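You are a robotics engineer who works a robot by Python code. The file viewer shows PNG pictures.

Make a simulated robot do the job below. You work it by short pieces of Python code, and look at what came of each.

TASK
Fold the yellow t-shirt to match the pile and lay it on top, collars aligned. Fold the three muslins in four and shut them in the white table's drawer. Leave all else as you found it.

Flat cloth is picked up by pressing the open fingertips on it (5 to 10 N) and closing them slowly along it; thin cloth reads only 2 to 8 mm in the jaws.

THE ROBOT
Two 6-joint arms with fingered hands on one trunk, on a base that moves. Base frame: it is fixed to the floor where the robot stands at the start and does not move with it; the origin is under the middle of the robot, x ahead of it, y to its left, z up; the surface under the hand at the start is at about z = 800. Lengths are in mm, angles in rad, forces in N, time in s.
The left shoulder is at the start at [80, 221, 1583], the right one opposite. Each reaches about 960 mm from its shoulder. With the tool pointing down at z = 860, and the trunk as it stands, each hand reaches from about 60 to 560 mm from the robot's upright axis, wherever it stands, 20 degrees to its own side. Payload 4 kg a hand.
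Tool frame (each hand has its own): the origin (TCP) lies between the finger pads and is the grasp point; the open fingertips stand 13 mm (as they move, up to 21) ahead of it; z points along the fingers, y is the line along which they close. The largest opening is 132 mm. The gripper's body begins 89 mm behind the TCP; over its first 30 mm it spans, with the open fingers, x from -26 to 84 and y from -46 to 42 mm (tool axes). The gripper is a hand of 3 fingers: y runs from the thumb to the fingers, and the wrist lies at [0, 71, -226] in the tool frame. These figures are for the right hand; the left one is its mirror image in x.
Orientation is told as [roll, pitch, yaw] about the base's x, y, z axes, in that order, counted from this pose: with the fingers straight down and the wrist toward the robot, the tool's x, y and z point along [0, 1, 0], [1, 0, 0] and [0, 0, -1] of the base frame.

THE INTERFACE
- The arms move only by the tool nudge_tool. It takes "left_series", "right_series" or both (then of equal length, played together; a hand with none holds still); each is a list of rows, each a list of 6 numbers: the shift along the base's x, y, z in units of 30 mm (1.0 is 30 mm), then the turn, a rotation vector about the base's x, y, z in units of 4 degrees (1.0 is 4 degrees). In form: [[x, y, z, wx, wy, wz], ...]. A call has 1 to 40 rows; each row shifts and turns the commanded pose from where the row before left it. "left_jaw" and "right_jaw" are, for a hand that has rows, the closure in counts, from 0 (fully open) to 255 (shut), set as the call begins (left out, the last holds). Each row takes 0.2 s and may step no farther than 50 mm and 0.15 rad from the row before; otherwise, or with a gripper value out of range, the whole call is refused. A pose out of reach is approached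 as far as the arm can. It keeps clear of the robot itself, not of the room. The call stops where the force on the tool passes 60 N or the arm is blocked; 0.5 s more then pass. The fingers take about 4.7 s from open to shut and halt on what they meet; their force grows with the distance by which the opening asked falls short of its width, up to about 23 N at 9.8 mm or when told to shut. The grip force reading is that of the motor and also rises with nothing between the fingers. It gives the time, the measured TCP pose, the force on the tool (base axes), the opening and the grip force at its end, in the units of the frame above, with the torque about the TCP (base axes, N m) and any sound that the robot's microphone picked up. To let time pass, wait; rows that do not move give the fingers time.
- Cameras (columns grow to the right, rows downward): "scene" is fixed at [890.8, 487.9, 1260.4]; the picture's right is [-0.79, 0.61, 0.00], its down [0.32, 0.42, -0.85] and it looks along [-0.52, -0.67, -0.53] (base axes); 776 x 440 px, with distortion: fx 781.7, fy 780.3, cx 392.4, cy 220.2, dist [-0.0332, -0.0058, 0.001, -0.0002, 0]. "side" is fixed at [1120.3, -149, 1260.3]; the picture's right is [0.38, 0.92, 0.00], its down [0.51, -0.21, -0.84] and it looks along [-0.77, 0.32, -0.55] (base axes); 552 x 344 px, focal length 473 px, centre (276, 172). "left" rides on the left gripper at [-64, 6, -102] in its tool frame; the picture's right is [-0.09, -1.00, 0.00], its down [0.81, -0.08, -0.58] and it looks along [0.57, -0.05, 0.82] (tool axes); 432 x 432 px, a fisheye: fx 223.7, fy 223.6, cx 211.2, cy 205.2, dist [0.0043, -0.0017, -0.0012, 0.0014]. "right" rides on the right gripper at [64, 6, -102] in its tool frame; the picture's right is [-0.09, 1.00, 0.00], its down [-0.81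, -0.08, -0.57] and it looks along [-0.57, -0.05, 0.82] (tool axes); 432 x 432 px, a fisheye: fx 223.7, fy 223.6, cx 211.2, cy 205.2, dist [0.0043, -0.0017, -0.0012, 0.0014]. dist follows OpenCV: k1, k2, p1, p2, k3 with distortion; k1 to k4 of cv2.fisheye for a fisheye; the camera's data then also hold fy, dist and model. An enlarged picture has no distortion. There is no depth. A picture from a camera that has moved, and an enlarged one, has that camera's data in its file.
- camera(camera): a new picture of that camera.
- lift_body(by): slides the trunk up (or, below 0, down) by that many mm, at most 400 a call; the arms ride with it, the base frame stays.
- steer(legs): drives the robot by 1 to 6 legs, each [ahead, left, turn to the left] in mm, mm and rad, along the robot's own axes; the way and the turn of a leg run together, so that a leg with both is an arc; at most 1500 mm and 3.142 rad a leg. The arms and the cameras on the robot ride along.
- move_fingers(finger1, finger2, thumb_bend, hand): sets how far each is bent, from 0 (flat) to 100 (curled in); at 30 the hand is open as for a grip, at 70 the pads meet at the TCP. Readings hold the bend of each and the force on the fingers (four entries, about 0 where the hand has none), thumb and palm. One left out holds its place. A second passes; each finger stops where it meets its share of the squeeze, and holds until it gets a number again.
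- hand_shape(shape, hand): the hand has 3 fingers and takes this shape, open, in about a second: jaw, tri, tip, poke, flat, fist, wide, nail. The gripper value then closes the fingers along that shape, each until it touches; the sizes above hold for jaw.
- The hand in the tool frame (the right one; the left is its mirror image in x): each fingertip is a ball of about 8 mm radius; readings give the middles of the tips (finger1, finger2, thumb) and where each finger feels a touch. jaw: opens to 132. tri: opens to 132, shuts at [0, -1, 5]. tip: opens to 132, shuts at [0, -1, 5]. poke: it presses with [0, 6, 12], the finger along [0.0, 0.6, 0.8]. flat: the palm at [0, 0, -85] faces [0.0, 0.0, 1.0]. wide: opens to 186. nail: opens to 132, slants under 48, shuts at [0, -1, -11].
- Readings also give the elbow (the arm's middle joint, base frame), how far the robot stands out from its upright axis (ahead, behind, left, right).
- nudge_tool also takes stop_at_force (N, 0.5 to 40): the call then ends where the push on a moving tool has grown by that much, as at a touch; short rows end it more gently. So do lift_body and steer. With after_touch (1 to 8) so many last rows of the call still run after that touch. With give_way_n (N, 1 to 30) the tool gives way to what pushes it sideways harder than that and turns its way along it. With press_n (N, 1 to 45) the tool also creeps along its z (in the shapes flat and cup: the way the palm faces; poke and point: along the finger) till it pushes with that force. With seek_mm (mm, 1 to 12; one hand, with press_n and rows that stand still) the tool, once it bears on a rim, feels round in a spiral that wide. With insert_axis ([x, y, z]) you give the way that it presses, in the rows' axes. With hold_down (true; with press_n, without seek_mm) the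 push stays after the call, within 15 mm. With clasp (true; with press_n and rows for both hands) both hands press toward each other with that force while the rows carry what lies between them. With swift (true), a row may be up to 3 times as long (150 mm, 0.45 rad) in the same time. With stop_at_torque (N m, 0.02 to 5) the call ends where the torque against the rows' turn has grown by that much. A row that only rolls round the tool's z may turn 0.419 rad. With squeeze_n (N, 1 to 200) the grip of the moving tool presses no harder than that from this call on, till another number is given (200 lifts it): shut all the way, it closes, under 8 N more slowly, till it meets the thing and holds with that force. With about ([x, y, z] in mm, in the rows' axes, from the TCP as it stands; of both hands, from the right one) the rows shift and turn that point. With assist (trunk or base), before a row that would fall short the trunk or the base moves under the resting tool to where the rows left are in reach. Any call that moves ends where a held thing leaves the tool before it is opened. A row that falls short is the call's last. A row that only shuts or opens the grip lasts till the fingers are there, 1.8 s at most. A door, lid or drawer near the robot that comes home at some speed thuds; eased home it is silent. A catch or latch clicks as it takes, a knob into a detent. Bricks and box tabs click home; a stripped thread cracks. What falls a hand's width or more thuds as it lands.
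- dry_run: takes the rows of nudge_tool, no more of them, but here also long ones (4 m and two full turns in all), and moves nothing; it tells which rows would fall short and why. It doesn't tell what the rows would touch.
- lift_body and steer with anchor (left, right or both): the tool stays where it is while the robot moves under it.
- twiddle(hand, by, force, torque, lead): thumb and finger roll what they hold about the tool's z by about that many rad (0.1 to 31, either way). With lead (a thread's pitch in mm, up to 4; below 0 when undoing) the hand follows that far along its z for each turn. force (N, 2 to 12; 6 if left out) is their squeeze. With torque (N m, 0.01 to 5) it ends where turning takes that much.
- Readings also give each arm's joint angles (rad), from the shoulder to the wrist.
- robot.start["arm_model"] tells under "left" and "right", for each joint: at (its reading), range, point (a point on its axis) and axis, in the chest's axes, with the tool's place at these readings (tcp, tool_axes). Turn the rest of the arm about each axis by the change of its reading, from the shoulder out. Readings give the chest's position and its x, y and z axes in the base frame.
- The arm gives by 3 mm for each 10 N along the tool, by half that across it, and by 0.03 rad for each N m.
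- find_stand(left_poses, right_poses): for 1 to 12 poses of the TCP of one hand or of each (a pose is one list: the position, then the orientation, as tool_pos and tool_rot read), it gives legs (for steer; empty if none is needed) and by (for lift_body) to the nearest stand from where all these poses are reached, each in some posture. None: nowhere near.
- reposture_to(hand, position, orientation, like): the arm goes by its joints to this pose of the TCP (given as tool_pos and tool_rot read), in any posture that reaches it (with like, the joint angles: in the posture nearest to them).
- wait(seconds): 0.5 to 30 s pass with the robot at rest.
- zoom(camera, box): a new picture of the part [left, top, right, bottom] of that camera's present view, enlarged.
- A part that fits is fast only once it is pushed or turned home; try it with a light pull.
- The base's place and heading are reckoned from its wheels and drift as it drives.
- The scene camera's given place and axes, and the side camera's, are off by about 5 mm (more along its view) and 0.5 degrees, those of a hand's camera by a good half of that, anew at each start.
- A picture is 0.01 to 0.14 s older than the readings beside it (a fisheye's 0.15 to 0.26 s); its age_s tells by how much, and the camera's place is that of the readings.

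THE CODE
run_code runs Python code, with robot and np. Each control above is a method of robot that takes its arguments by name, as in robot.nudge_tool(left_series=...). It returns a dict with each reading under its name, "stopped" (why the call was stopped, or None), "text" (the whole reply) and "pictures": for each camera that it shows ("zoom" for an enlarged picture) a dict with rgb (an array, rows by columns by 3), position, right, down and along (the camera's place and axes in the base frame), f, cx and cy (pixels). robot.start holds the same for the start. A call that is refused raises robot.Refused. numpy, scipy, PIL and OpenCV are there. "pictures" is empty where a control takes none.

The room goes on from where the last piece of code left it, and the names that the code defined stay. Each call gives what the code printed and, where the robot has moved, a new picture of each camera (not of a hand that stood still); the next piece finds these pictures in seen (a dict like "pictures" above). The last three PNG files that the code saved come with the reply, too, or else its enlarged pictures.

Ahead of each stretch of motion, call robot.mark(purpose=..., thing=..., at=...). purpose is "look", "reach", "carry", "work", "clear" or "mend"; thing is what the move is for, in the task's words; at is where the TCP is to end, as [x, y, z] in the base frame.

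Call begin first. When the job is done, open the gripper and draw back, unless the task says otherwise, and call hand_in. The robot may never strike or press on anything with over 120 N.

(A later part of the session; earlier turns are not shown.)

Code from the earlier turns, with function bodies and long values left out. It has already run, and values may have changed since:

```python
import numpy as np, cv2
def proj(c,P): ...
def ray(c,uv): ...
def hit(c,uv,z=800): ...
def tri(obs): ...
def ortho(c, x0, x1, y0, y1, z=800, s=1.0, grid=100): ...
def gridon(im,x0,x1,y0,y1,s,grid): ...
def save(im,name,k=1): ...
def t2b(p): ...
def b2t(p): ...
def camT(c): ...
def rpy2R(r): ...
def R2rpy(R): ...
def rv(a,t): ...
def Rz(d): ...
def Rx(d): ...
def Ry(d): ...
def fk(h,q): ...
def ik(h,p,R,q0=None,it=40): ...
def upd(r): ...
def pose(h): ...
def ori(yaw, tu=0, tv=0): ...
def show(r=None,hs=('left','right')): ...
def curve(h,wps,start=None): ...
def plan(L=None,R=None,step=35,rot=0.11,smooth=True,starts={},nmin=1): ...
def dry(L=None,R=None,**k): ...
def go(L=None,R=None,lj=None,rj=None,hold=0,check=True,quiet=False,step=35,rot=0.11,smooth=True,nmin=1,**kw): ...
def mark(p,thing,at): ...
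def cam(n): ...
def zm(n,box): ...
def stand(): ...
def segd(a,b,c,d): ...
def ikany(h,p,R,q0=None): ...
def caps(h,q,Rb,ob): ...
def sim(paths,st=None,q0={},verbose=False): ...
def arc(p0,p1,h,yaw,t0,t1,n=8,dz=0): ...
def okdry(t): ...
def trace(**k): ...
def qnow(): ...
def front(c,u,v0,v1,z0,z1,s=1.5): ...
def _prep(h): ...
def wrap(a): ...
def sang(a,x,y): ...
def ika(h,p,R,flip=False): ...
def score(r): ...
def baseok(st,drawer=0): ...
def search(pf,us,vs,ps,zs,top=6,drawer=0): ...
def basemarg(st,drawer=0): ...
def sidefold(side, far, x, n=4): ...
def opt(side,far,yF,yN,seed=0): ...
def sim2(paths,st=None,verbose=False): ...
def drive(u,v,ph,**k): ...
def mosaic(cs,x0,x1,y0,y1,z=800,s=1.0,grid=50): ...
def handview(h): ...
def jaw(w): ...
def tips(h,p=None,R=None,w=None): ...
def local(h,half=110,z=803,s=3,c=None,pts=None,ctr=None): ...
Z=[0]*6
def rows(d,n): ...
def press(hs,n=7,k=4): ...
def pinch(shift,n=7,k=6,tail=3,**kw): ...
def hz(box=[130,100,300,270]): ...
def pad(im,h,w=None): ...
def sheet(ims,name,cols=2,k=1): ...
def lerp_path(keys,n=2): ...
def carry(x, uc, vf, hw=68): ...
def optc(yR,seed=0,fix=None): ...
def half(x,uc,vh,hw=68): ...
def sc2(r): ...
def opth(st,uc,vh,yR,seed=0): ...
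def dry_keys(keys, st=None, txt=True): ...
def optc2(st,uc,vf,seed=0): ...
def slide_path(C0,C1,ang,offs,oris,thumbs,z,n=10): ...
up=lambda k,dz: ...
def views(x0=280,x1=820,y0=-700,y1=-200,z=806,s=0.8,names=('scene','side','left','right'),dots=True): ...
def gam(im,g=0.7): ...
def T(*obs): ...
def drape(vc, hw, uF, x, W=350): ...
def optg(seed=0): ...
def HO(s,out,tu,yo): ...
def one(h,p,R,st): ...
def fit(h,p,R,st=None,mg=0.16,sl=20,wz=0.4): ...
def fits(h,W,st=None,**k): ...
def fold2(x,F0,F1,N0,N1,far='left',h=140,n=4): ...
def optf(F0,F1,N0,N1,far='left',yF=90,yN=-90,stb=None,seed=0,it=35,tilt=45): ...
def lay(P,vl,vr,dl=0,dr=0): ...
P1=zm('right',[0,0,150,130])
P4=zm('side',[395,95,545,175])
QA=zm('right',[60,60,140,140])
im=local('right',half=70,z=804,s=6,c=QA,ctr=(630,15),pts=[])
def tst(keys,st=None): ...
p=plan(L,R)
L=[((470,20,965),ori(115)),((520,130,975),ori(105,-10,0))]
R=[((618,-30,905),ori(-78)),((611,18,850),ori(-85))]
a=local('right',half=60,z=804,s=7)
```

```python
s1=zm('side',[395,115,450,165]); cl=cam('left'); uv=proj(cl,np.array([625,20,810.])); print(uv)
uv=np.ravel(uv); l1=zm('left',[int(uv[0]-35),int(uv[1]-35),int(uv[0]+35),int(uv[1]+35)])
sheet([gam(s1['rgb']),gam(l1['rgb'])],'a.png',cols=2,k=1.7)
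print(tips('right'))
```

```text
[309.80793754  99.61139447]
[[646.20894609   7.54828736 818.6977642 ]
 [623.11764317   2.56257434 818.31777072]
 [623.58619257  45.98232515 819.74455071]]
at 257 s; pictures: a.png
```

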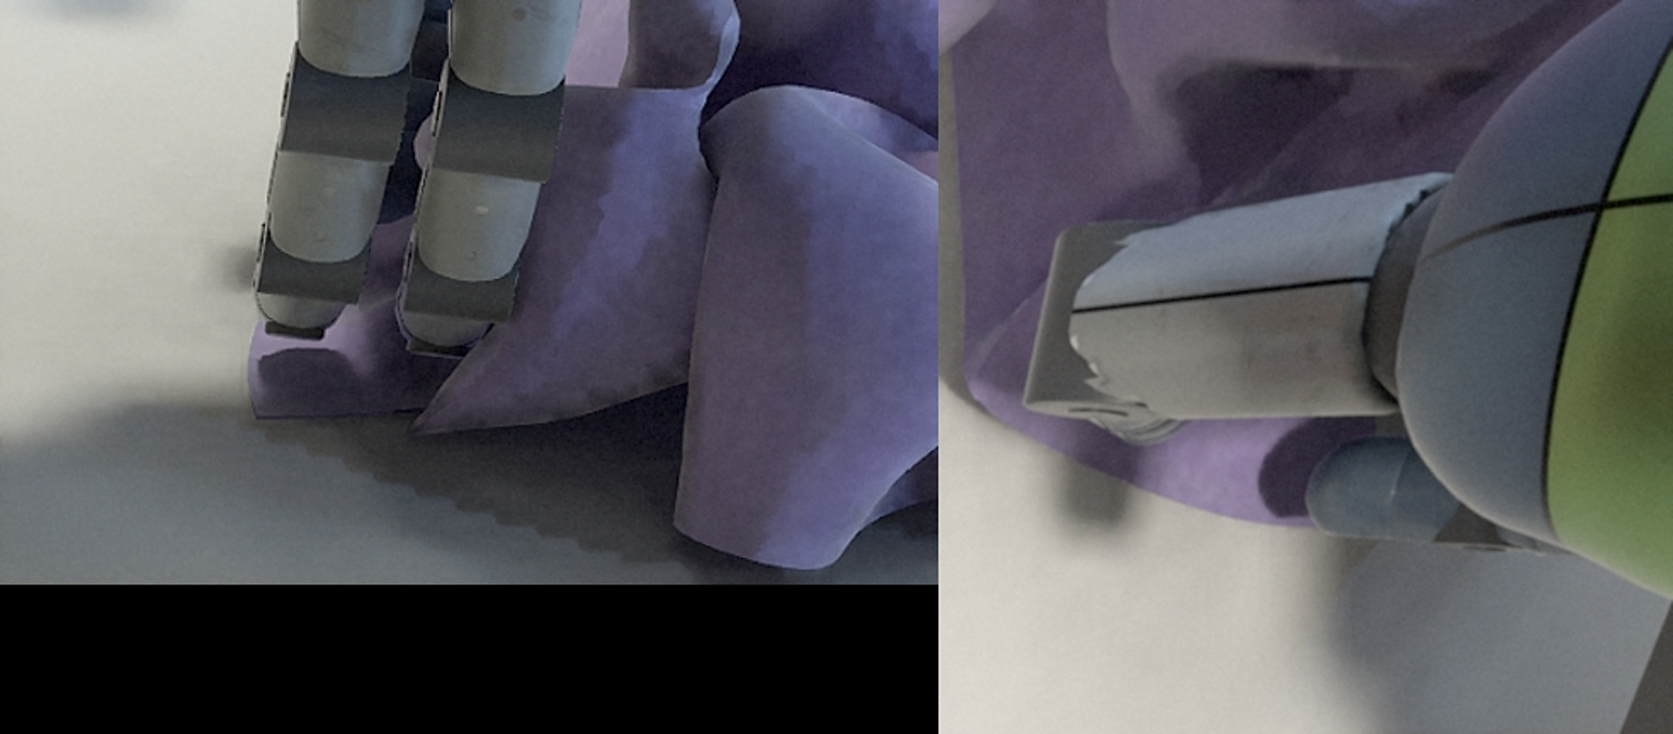

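```python
import dis,io
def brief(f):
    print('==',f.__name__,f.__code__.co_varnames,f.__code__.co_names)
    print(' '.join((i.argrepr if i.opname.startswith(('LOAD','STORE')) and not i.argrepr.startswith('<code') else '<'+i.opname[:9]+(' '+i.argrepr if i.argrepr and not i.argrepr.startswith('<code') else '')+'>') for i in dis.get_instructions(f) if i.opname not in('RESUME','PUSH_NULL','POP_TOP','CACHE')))
for f in (press,pinch,rows,lay): brief(f)
print(Z)
```

```text
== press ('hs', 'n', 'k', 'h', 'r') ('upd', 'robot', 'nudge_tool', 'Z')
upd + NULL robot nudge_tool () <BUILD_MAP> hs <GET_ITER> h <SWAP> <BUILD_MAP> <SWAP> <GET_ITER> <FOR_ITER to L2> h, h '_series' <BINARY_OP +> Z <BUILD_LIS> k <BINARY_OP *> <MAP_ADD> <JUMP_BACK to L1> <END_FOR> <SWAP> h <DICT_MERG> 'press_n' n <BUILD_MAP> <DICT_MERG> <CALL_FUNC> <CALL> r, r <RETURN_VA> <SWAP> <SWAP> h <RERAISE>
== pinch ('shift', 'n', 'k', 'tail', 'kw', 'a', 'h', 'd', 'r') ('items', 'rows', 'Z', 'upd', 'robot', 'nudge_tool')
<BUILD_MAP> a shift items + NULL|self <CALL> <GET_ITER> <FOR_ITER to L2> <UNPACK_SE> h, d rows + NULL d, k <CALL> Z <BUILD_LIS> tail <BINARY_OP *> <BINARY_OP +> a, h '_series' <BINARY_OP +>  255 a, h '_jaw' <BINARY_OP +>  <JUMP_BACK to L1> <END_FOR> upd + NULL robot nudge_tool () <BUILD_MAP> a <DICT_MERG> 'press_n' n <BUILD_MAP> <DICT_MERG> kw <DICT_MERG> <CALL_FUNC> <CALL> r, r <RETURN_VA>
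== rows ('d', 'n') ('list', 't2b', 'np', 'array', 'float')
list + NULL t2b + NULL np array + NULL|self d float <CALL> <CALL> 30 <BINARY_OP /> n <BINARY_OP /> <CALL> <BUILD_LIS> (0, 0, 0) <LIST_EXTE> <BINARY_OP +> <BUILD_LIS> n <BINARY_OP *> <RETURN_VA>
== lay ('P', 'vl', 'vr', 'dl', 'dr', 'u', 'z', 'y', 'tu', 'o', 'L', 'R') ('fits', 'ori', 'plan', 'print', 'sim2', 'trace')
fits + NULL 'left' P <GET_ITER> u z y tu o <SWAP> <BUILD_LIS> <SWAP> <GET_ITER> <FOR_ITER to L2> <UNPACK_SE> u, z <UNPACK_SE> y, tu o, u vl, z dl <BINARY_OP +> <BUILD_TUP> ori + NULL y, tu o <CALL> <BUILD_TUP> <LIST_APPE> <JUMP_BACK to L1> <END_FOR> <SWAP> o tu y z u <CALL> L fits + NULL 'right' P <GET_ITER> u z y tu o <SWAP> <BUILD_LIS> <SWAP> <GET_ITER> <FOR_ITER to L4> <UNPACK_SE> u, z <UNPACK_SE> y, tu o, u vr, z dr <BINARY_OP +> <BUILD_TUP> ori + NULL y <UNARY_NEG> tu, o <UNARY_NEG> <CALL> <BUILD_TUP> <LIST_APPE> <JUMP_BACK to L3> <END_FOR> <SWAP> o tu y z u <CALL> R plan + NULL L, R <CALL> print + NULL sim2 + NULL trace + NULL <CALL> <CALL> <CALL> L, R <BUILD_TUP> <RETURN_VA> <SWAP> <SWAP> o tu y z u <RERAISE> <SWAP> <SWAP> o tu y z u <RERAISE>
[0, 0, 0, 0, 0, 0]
at 257 s; pictures: none, as the robot has not moved
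```

```python
mark('reach','purple muslin',(628,29,818))
go(None,[((629.3,25.3,819.5),None)],quiet=True)
press(['right'],7,3)
pinch({'right':(-1,4,0)},k=3,tail=6)
show()
mark('work','purple muslin',(590,0,860))
go(None,[((620,24,840),None),((590,0,862),ori(-78))],step=20)
s1=zm('side',[370,90,480,170]); r1=zm('right',[130,110,300,280])
sheet([gam(s1['rgb']),gam(r1['rgb'])],'a.png',cols=2,k=1.7)
```

```text
l [520.4 128.9 974.4] rpy [ -9.   3. 105.] F [ 0.5  0.6 -0.6] w 30.2 g 0.0 ff [0.0, 0.1, 0.0, 0.0, 0.0]
r [628.2  30.  814.9] rpy [ -0.   0. -76.] F [-0.7 -0.6  5.9] w 0.0 g 22.9 ff [0.1, 0.1, 0.0, 0.0, 0.0]
t 261.0 base [ 108. -105.] 15.2 chest z 1469.6 
l [520.4 128.8 974.4] rpy [ -9.   3. 105.] F [ 0.6  0.6 -0.4] w 30.2 g 0.0 ff [0.1, 0.0, 0.0, 0.0, 0.0]
r [ 5.892e+02 -4.000e-01  8.601e+02] rpy [  0.  -0. -78.] F [-0.2 -0.4 -0.3] w 0.0 g 23.3 ff [0.1, 0.0, 0.0, 0.0, 0.0]
t 262.5 base [ 108. -105.] 15.2 chest z 1469.6
at 263 s; pictures: scene, right, side, a.png
```

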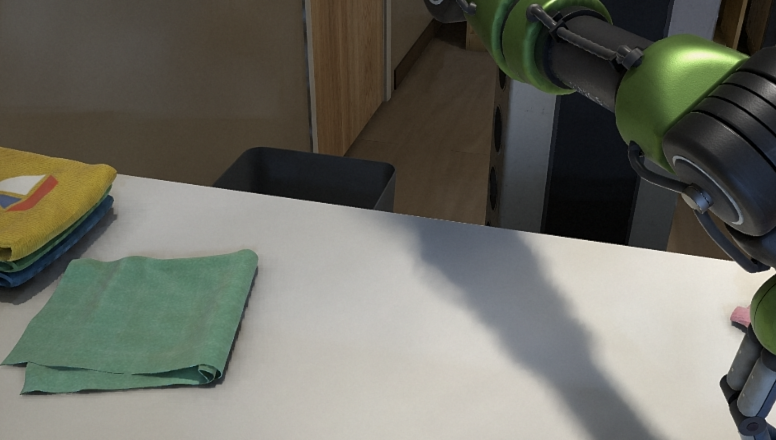

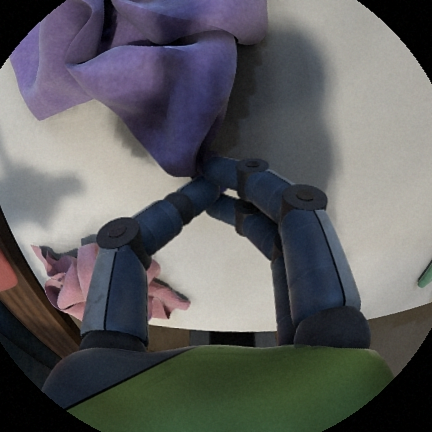

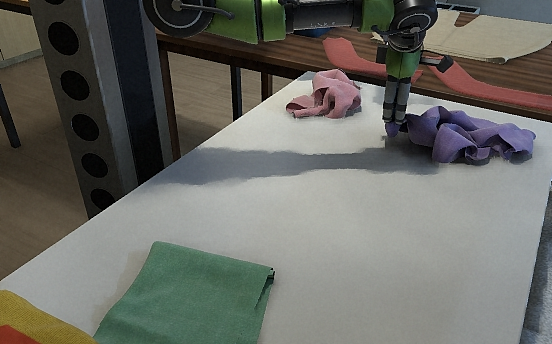

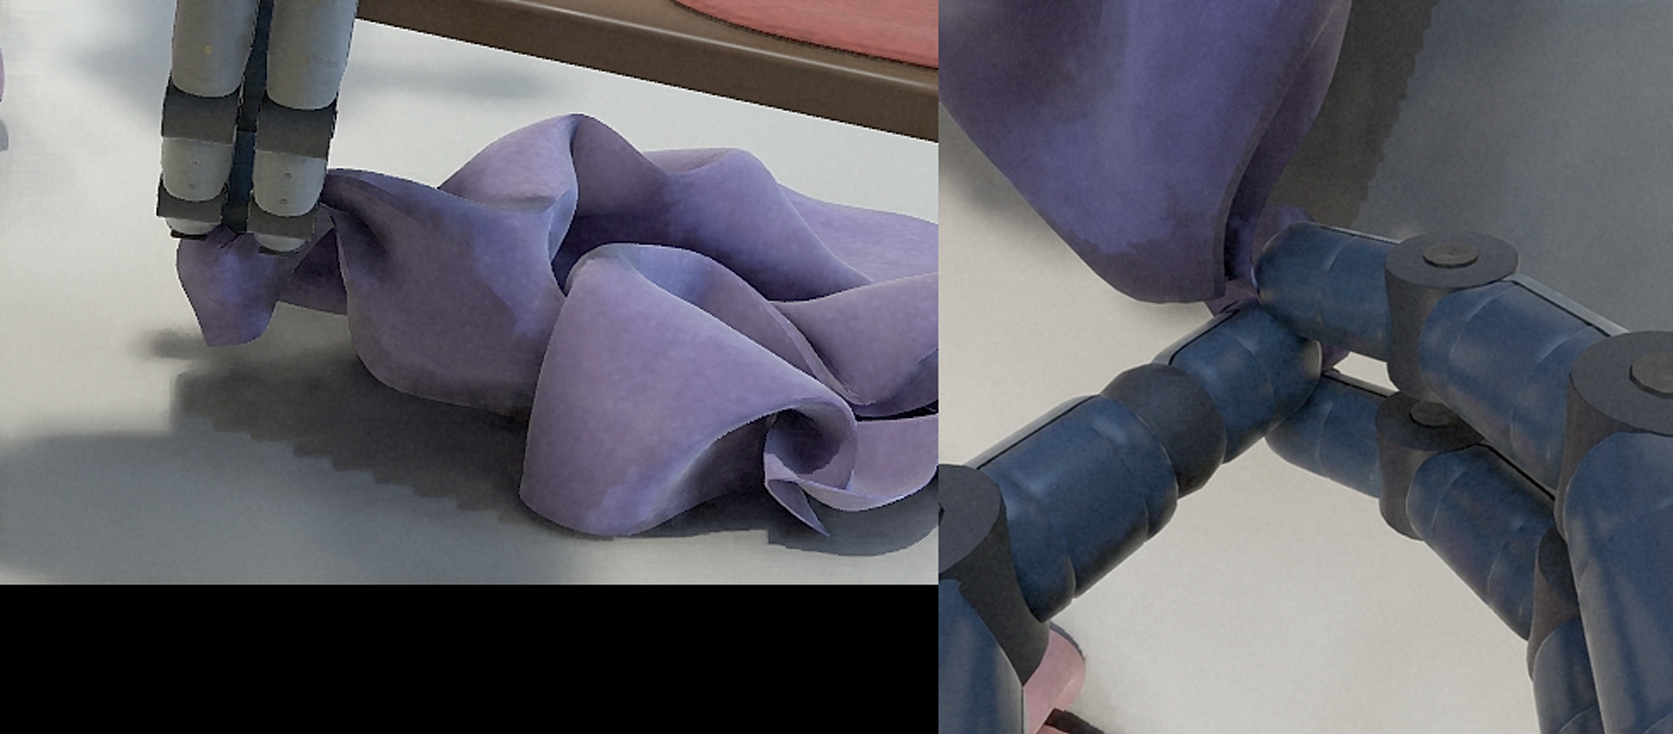

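```python
L=fits('left',[((550,115,980),ori(100,-12,0)),((590,80,985),ori(90,-16,0))]); R=fits('right',[((510,-60,885),ori(-85)),((425,-135,900),ori(-90))])
print(sim2(trace(L=L,R=R)))
mark('work','purple muslin',(425,-135,900))
go(L,R,step=25)
s1=zm('side',[250,80,550,230])
save(gam(s1['rgb']),'a.png',k=2)
```

```text
{'slack': 77, 'marg': 0.61, 'gap': 999, 'body': 64, 'vmin': -352, 'zlow': 882}
l [590.3  79.5 985.1] rpy [-16.  -0.  90.] F [ 0.3  0.9 -1.2] w 30.2 g 0.2 ff [0.0, 0.0, 0.0, 0.0, 0.1]
r [ 425.4 -135.1  899.7] rpy [  0.   0. -90.] F [-0.3 -0.1 -0.5] w 0.0 g 22.3 ff [0.1, 0.0, 0.0, 0.1, 0.0]
t 265.5 base [ 108. -105.] 15.2 chest z 1469.6
at 266 s; pictures: scene, right, left, side, a.png
```

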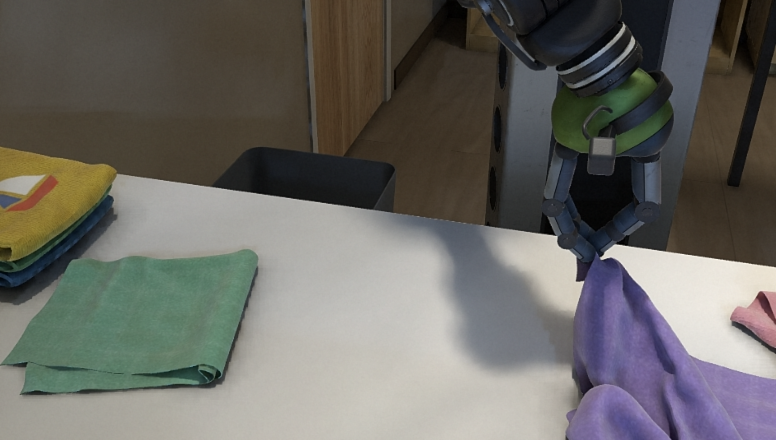

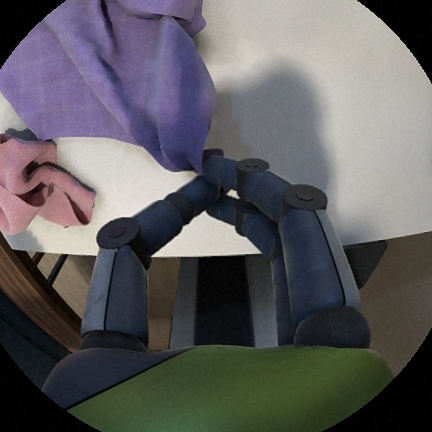

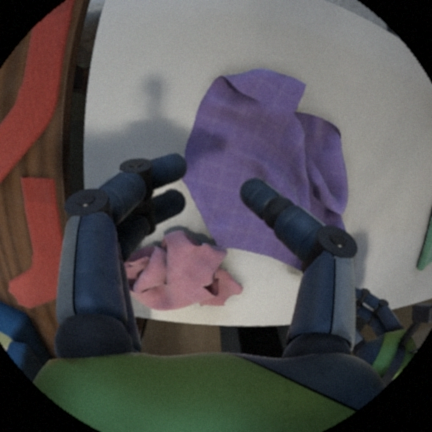

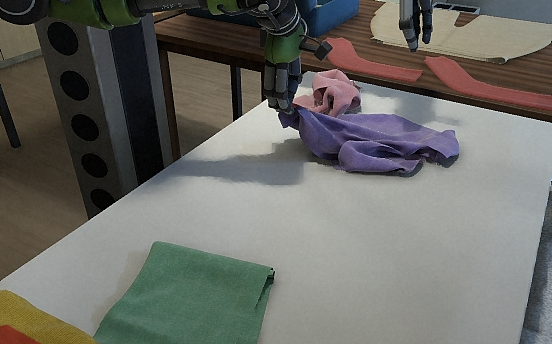

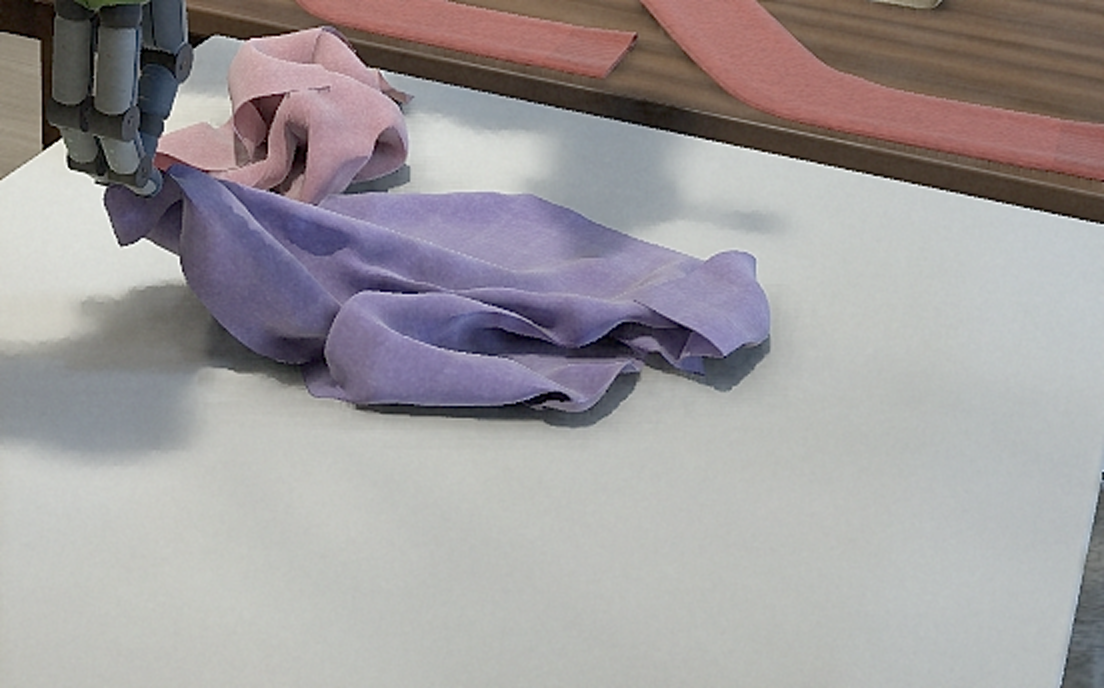

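```python
l1=zm('left',[170,55,370,255]); l2=zm('left',[270,80,370,180]); s1=zm('side',[325,115,465,190]); r1=zm('right',[20,0,220,200])
sheet([gam(l1['rgb']),gam(l2['rgb'])],'a.png',cols=2,k=2)
save(gam(s1['rgb']),'b.png',k=2.5)
sheet([gam(r1['rgb']),gam(ortho(l1,400,800,-200,220,z=808,s=1.03))],'c.png',cols=2,k=2)
```

```text
at 269 s; pictures: a.png, b.png, c.png
```

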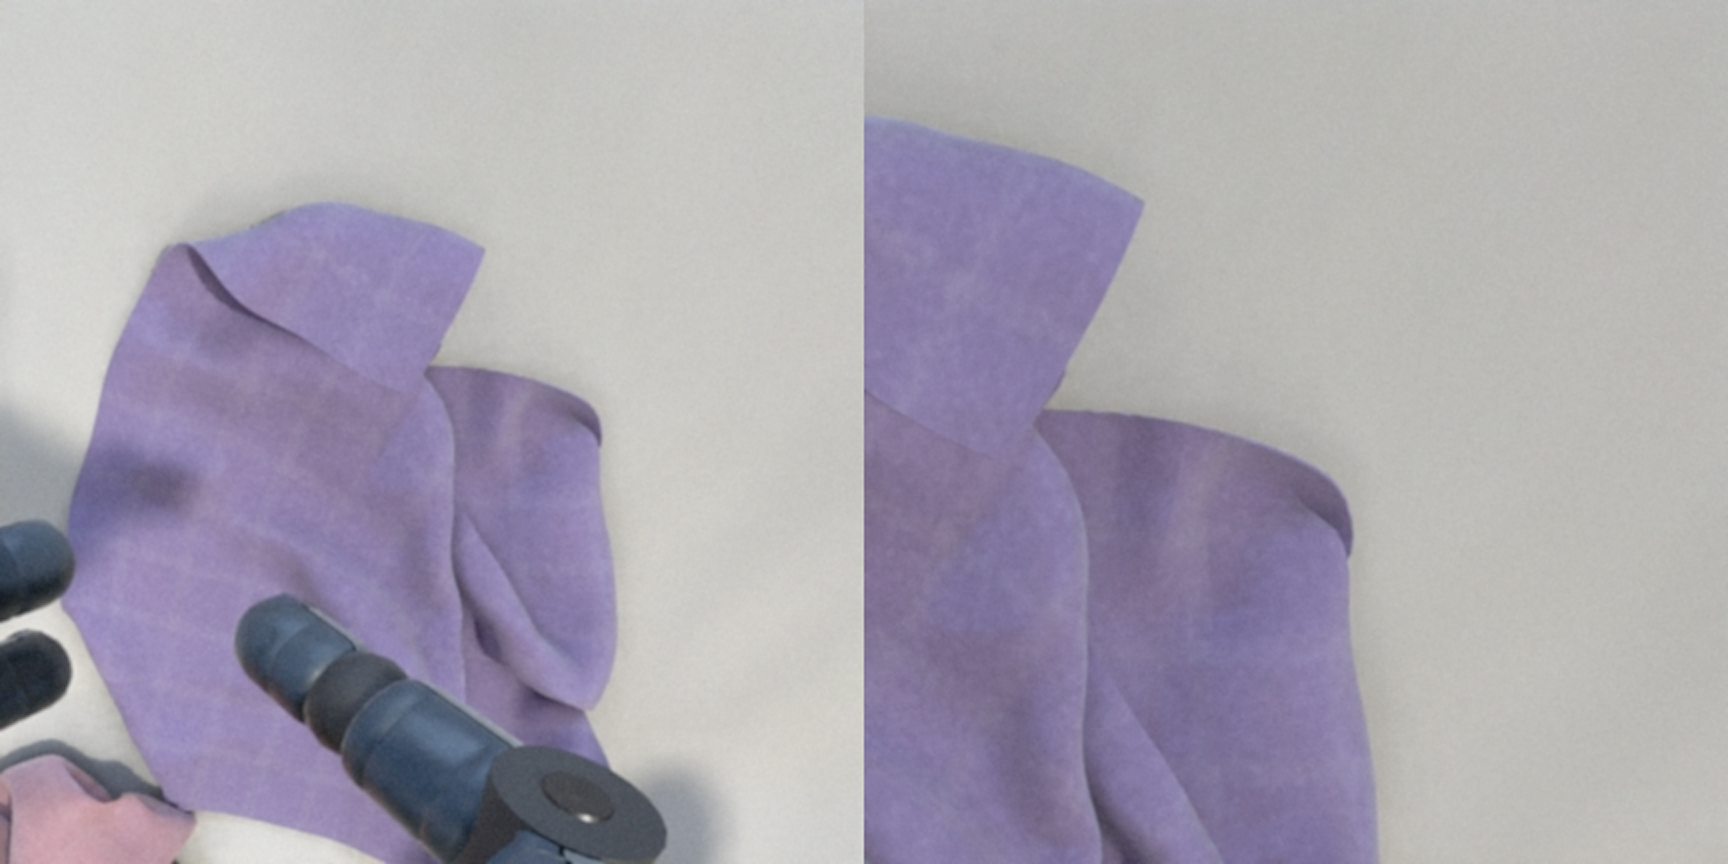

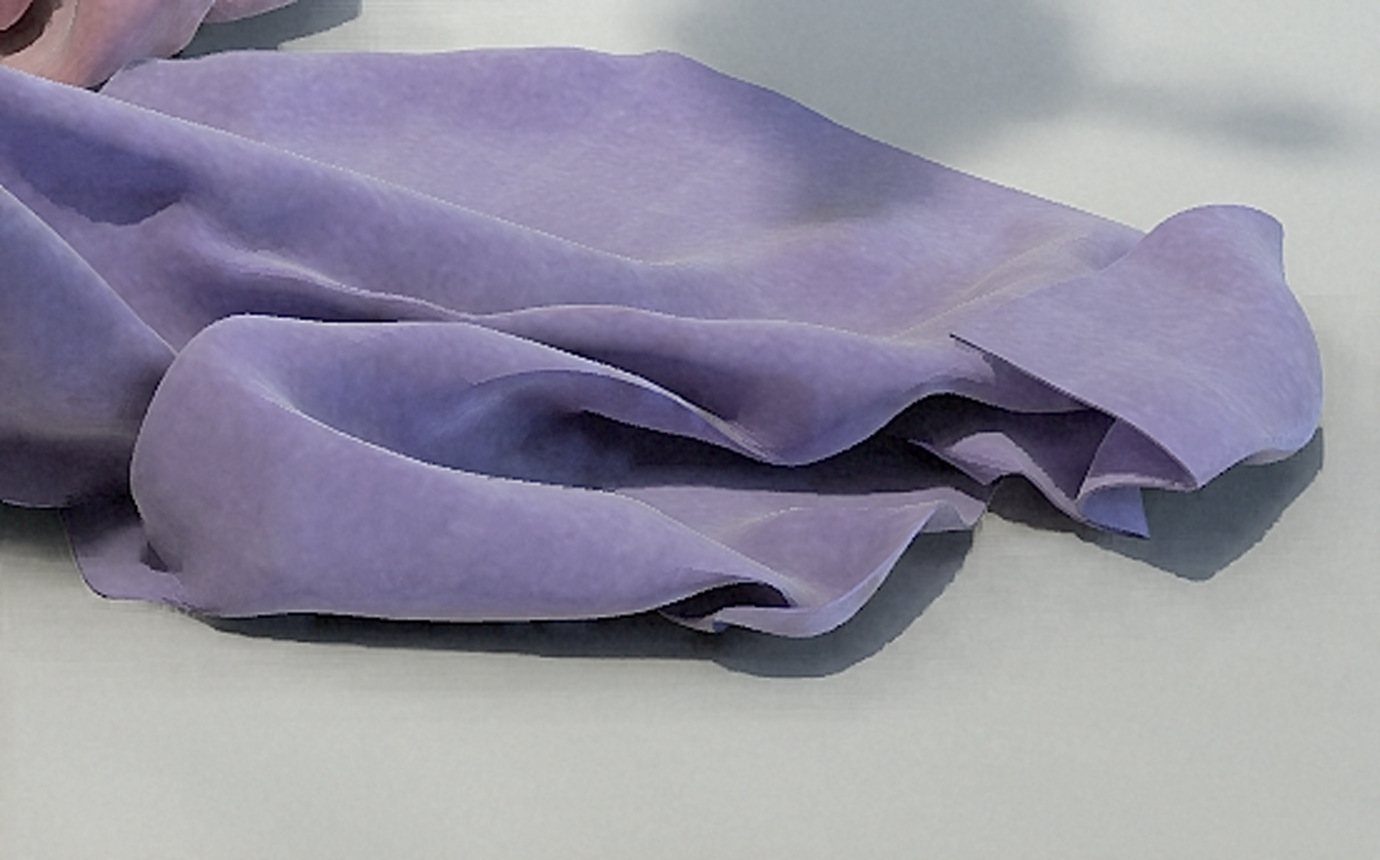

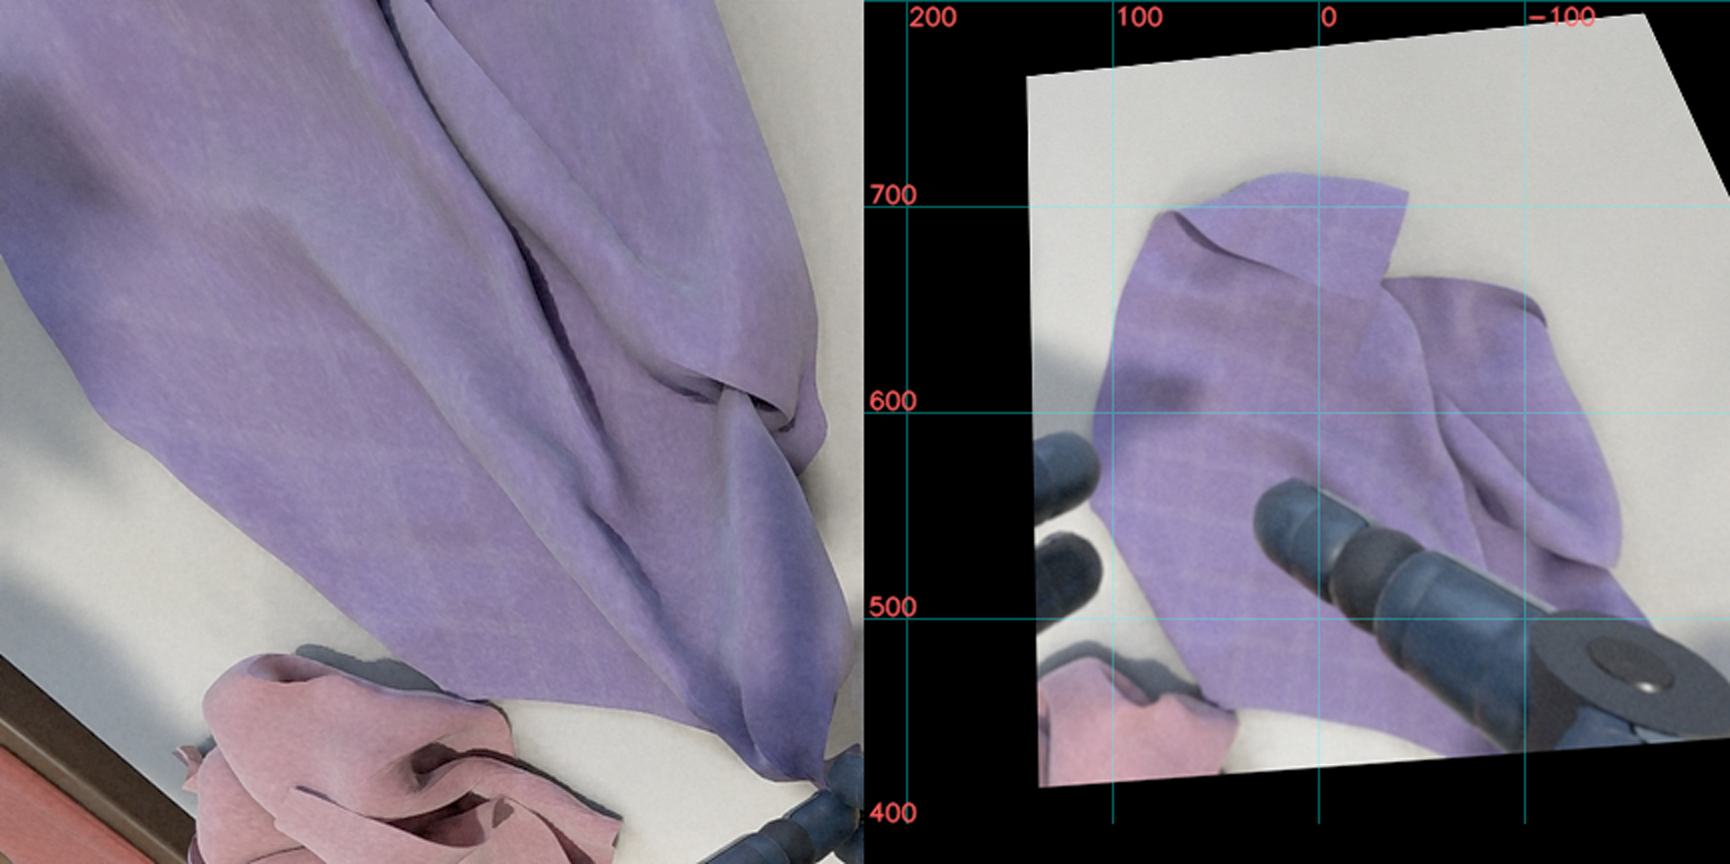

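```python
S0=s1; L0=l2
T((l2,(243,270)),(s1,(286,250))); T((l2,(225,237)),(s1,(328,254))); T((l2,(110,206)),(s1,(392,205)));T((l2,(232,262)),(s1,(304,232)))
L=[((620,0,950),ori(86,-8,0)),((636,-60,885),ori(80))]
print(sim2(trace(L=L)))
mark('reach','purple muslin',(636,-60,885))
go(L,None,lj=jaw(26))
a=local('left',half=80,z=812,s=5)
l1=zm('left',[150,60,350,260]); s1=zm('side',[365,130,445,185])
sheet([gam(a),gam(l1['rgb'])],'a.png',cols=2); save(gam(s1['rgb']),'b.png',k=2)
```

```text
[ 642. -106.  816.] [1.9, 1.9]
[657. -95. 813.] [0.7, 0.7]
[667. -39. 811.] [1.6, 1.6]
[645. -96. 821.] [1.1, 1.1]
{'slack': 146, 'marg': 0.3, 'gap': 77, 'body': 54, 'vmin': -415, 'zlow': 927}
l [636.3 -60.  885.2] rpy [-0. -0. 80.] F [0.  0.4 0.2] w 23.1 g 0.1 ff [0.0, 0.0, 0.1, 0.0, 0.0]
r [ 425.5 -135.6  899.6] rpy [  0.   0. -90.] F [-0.6 -0.6 -0.5] w 0.0 g 22.5 ff [0.0, 0.1, 0.0, 0.0, 0.0]
t 271.8 base [ 108. -105.] 15.2 chest z 1469.6
at 272 s; pictures: scene, left, side, a.png, b.png
```

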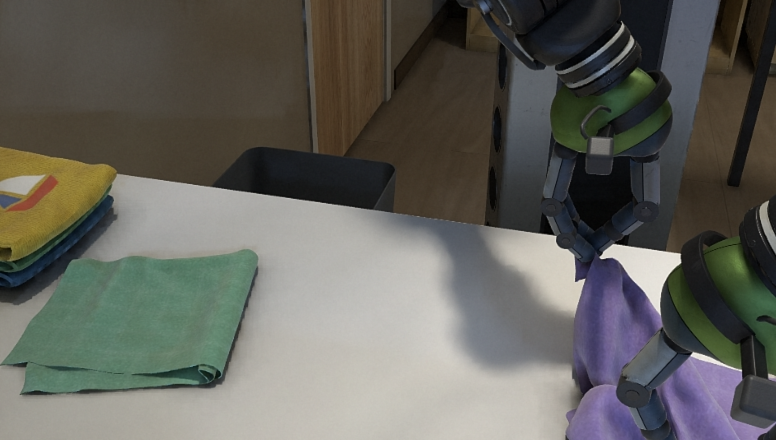

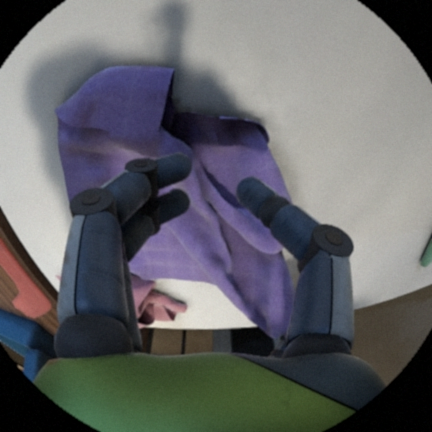

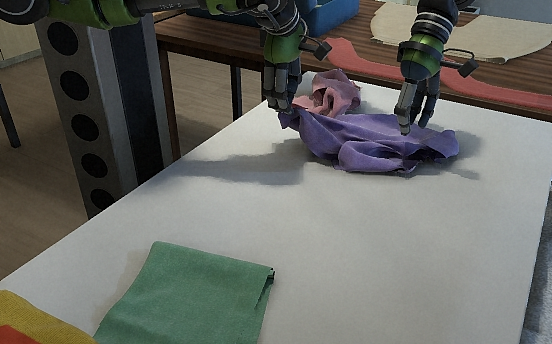

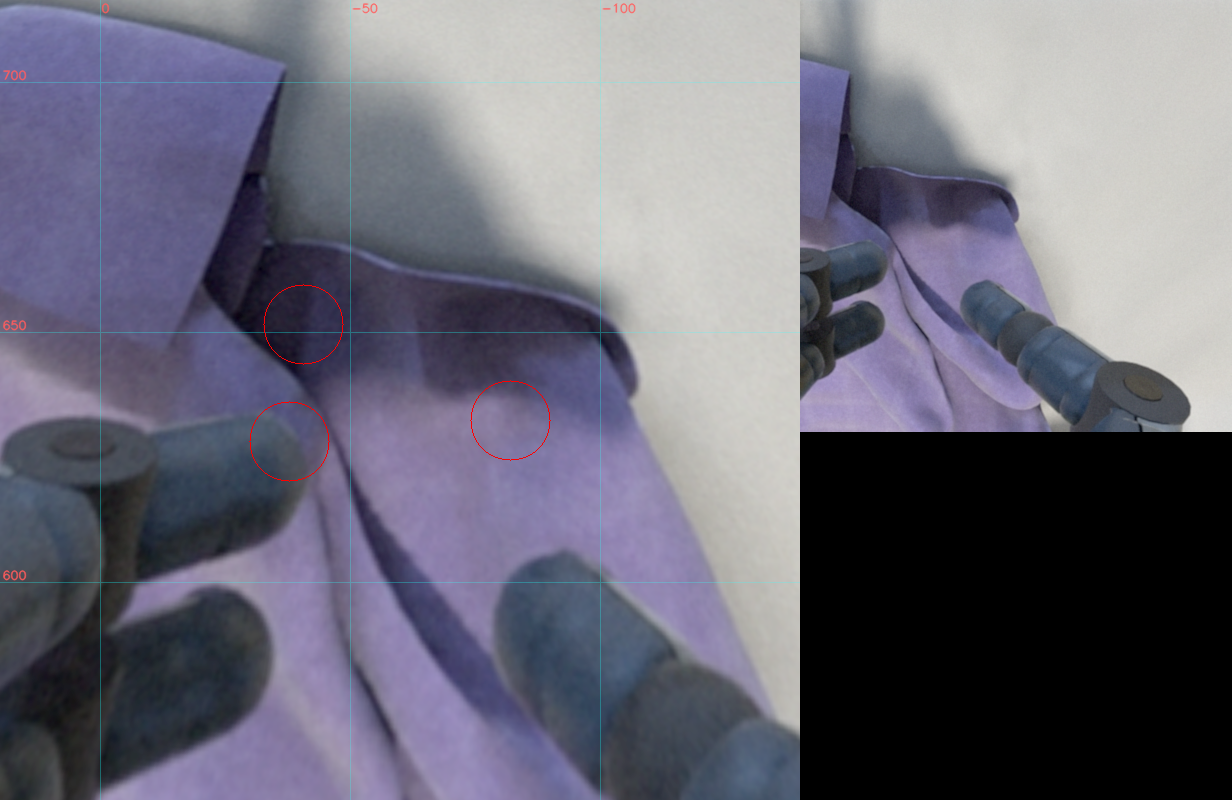

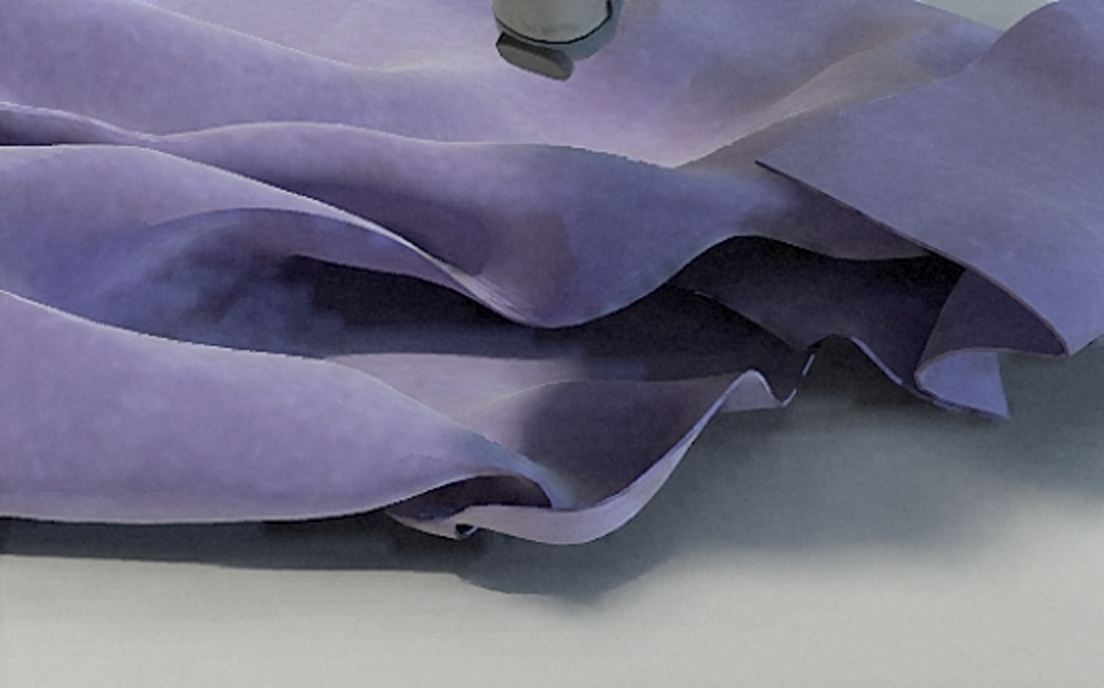

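```python
mark('reach','purple muslin',(646,-72,821))
go([((645,-73,850),ori(85)),((646,-73,832),ori(86)),((646,-72,821),ori(86))],None,step=18)
a=local('left',half=60,z=806,s=6)
l1=zm('left',[130,100,310,280]); s1=zm('side',[365,130,445,185])
sheet([gam(a),gam(l1['rgb'])],'a.png',cols=2); save(gam(s1['rgb']),'b.png',k=2)
```

```text
l [646.1 -71.6 821.2] rpy [ 0.  0. 86.] F [0.4 0.5 0.1] w 23.1 g 0.0 ff [0.1, 0.1, 0.0, 0.0, 0.0]
r [ 425.6 -135.5  899.6] rpy [  0.   0. -90.] F [-0.7 -0.4 -0.5] w 0.0 g 23.1 ff [0.1, 0.0, 0.0, 0.0, 0.0]
t 274.1 base [ 108. -105.] 15.2 chest z 1469.6
at 275 s; pictures: scene, left, side, a.png, b.png
```

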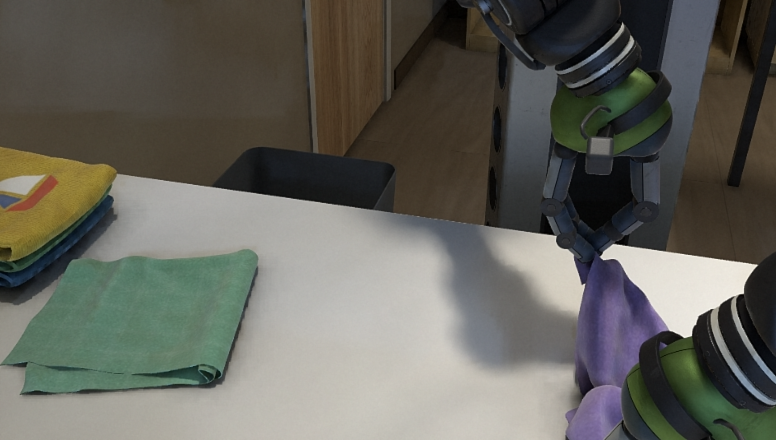

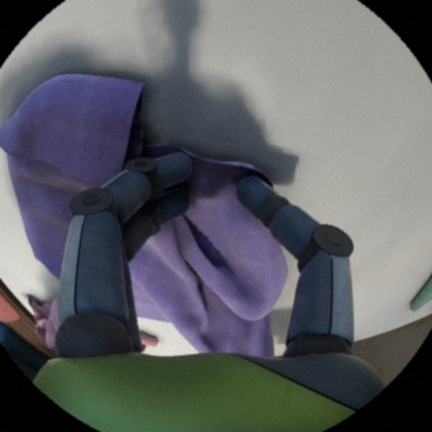

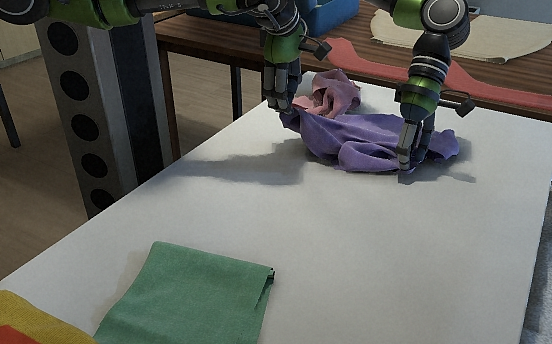

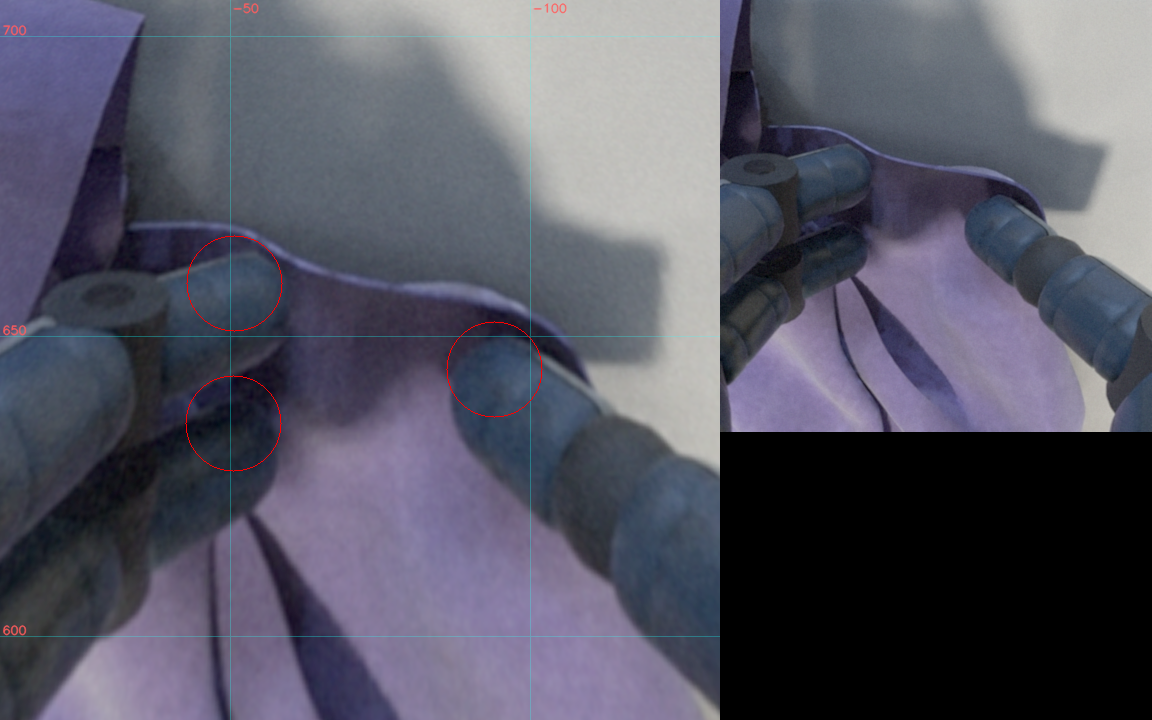

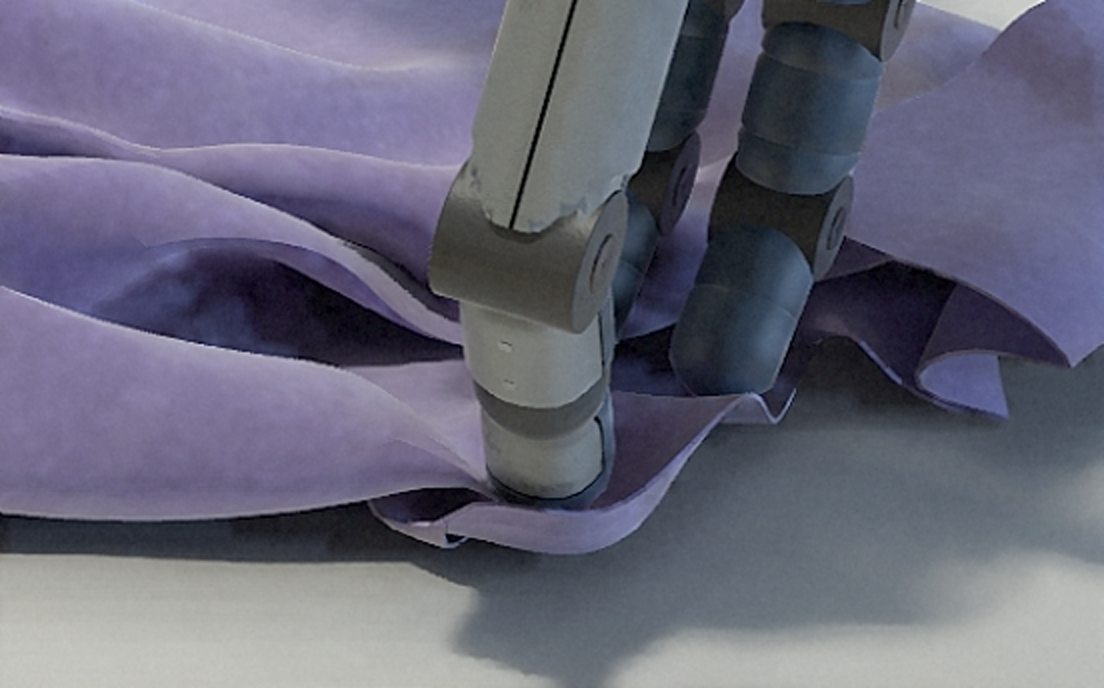

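```python
l1=zm('left',[150,165,225,240]); s1=zm('side',[392,145,425,172])
sheet([gam(gam(l1['rgb'])),gam(gam(s1['rgb']))],'a.png',cols=2,k=1.8)
```

```text
at 277 s; pictures: a.png
```

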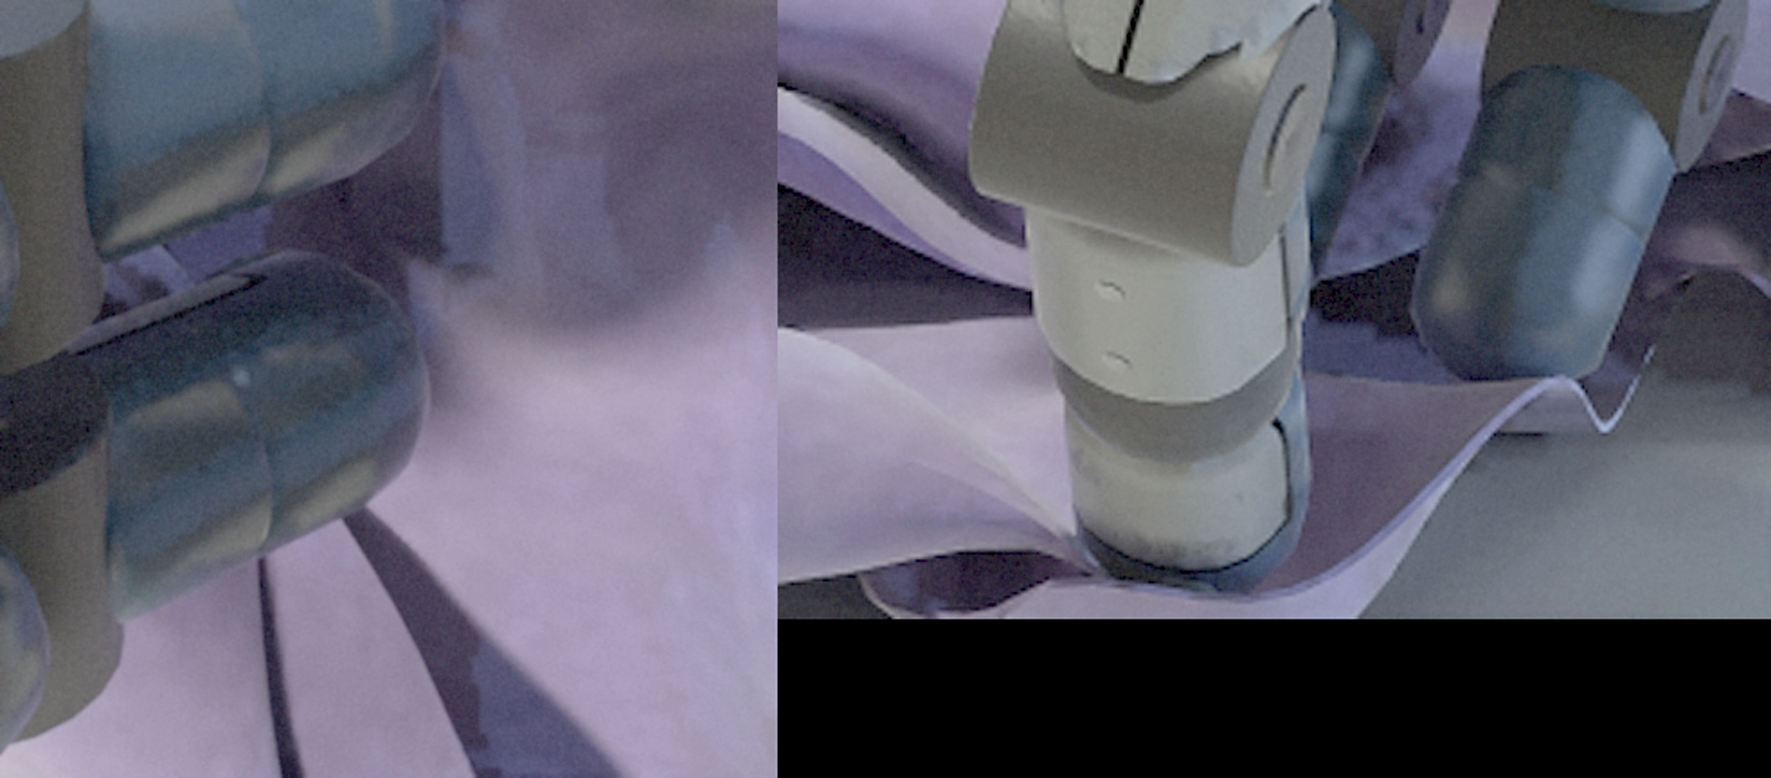

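```python
press(['left'],7,3)
pinch({'left':(0,-2,0)},k=3,tail=6)
mark('work','purple muslin',(648,-100,880))
go([((647,-78,845),None),((648,-100,880),ori(90))],None,step=20)
l1=zm('left',[130,100,310,280]); s1=zm('side',[345,110,465,195])
sheet([gam(s1['rgb']),gam(l1['rgb'])],'a.png',cols=2,k=1.7)
```

```text
l [646.3 -99.9 876.9] rpy [ 0.  0. 90.] F [ 0.6  0.3 -0.2] w 0.0 g 23.0 ff [0.1, 0.0, 0.0, 0.1, 0.0]
r [ 425.5 -135.8  899.7] rpy [  0.   0. -90.] F [-0.8 -0.2 -0.6] w 0.0 g 23.6 ff [0.0, 0.0, 0.0, 0.1, 0.0]
t 282.9 base [ 108. -105.] 15.2 chest z 1469.6
at 283 s; pictures: scene, left, side, a.png
```

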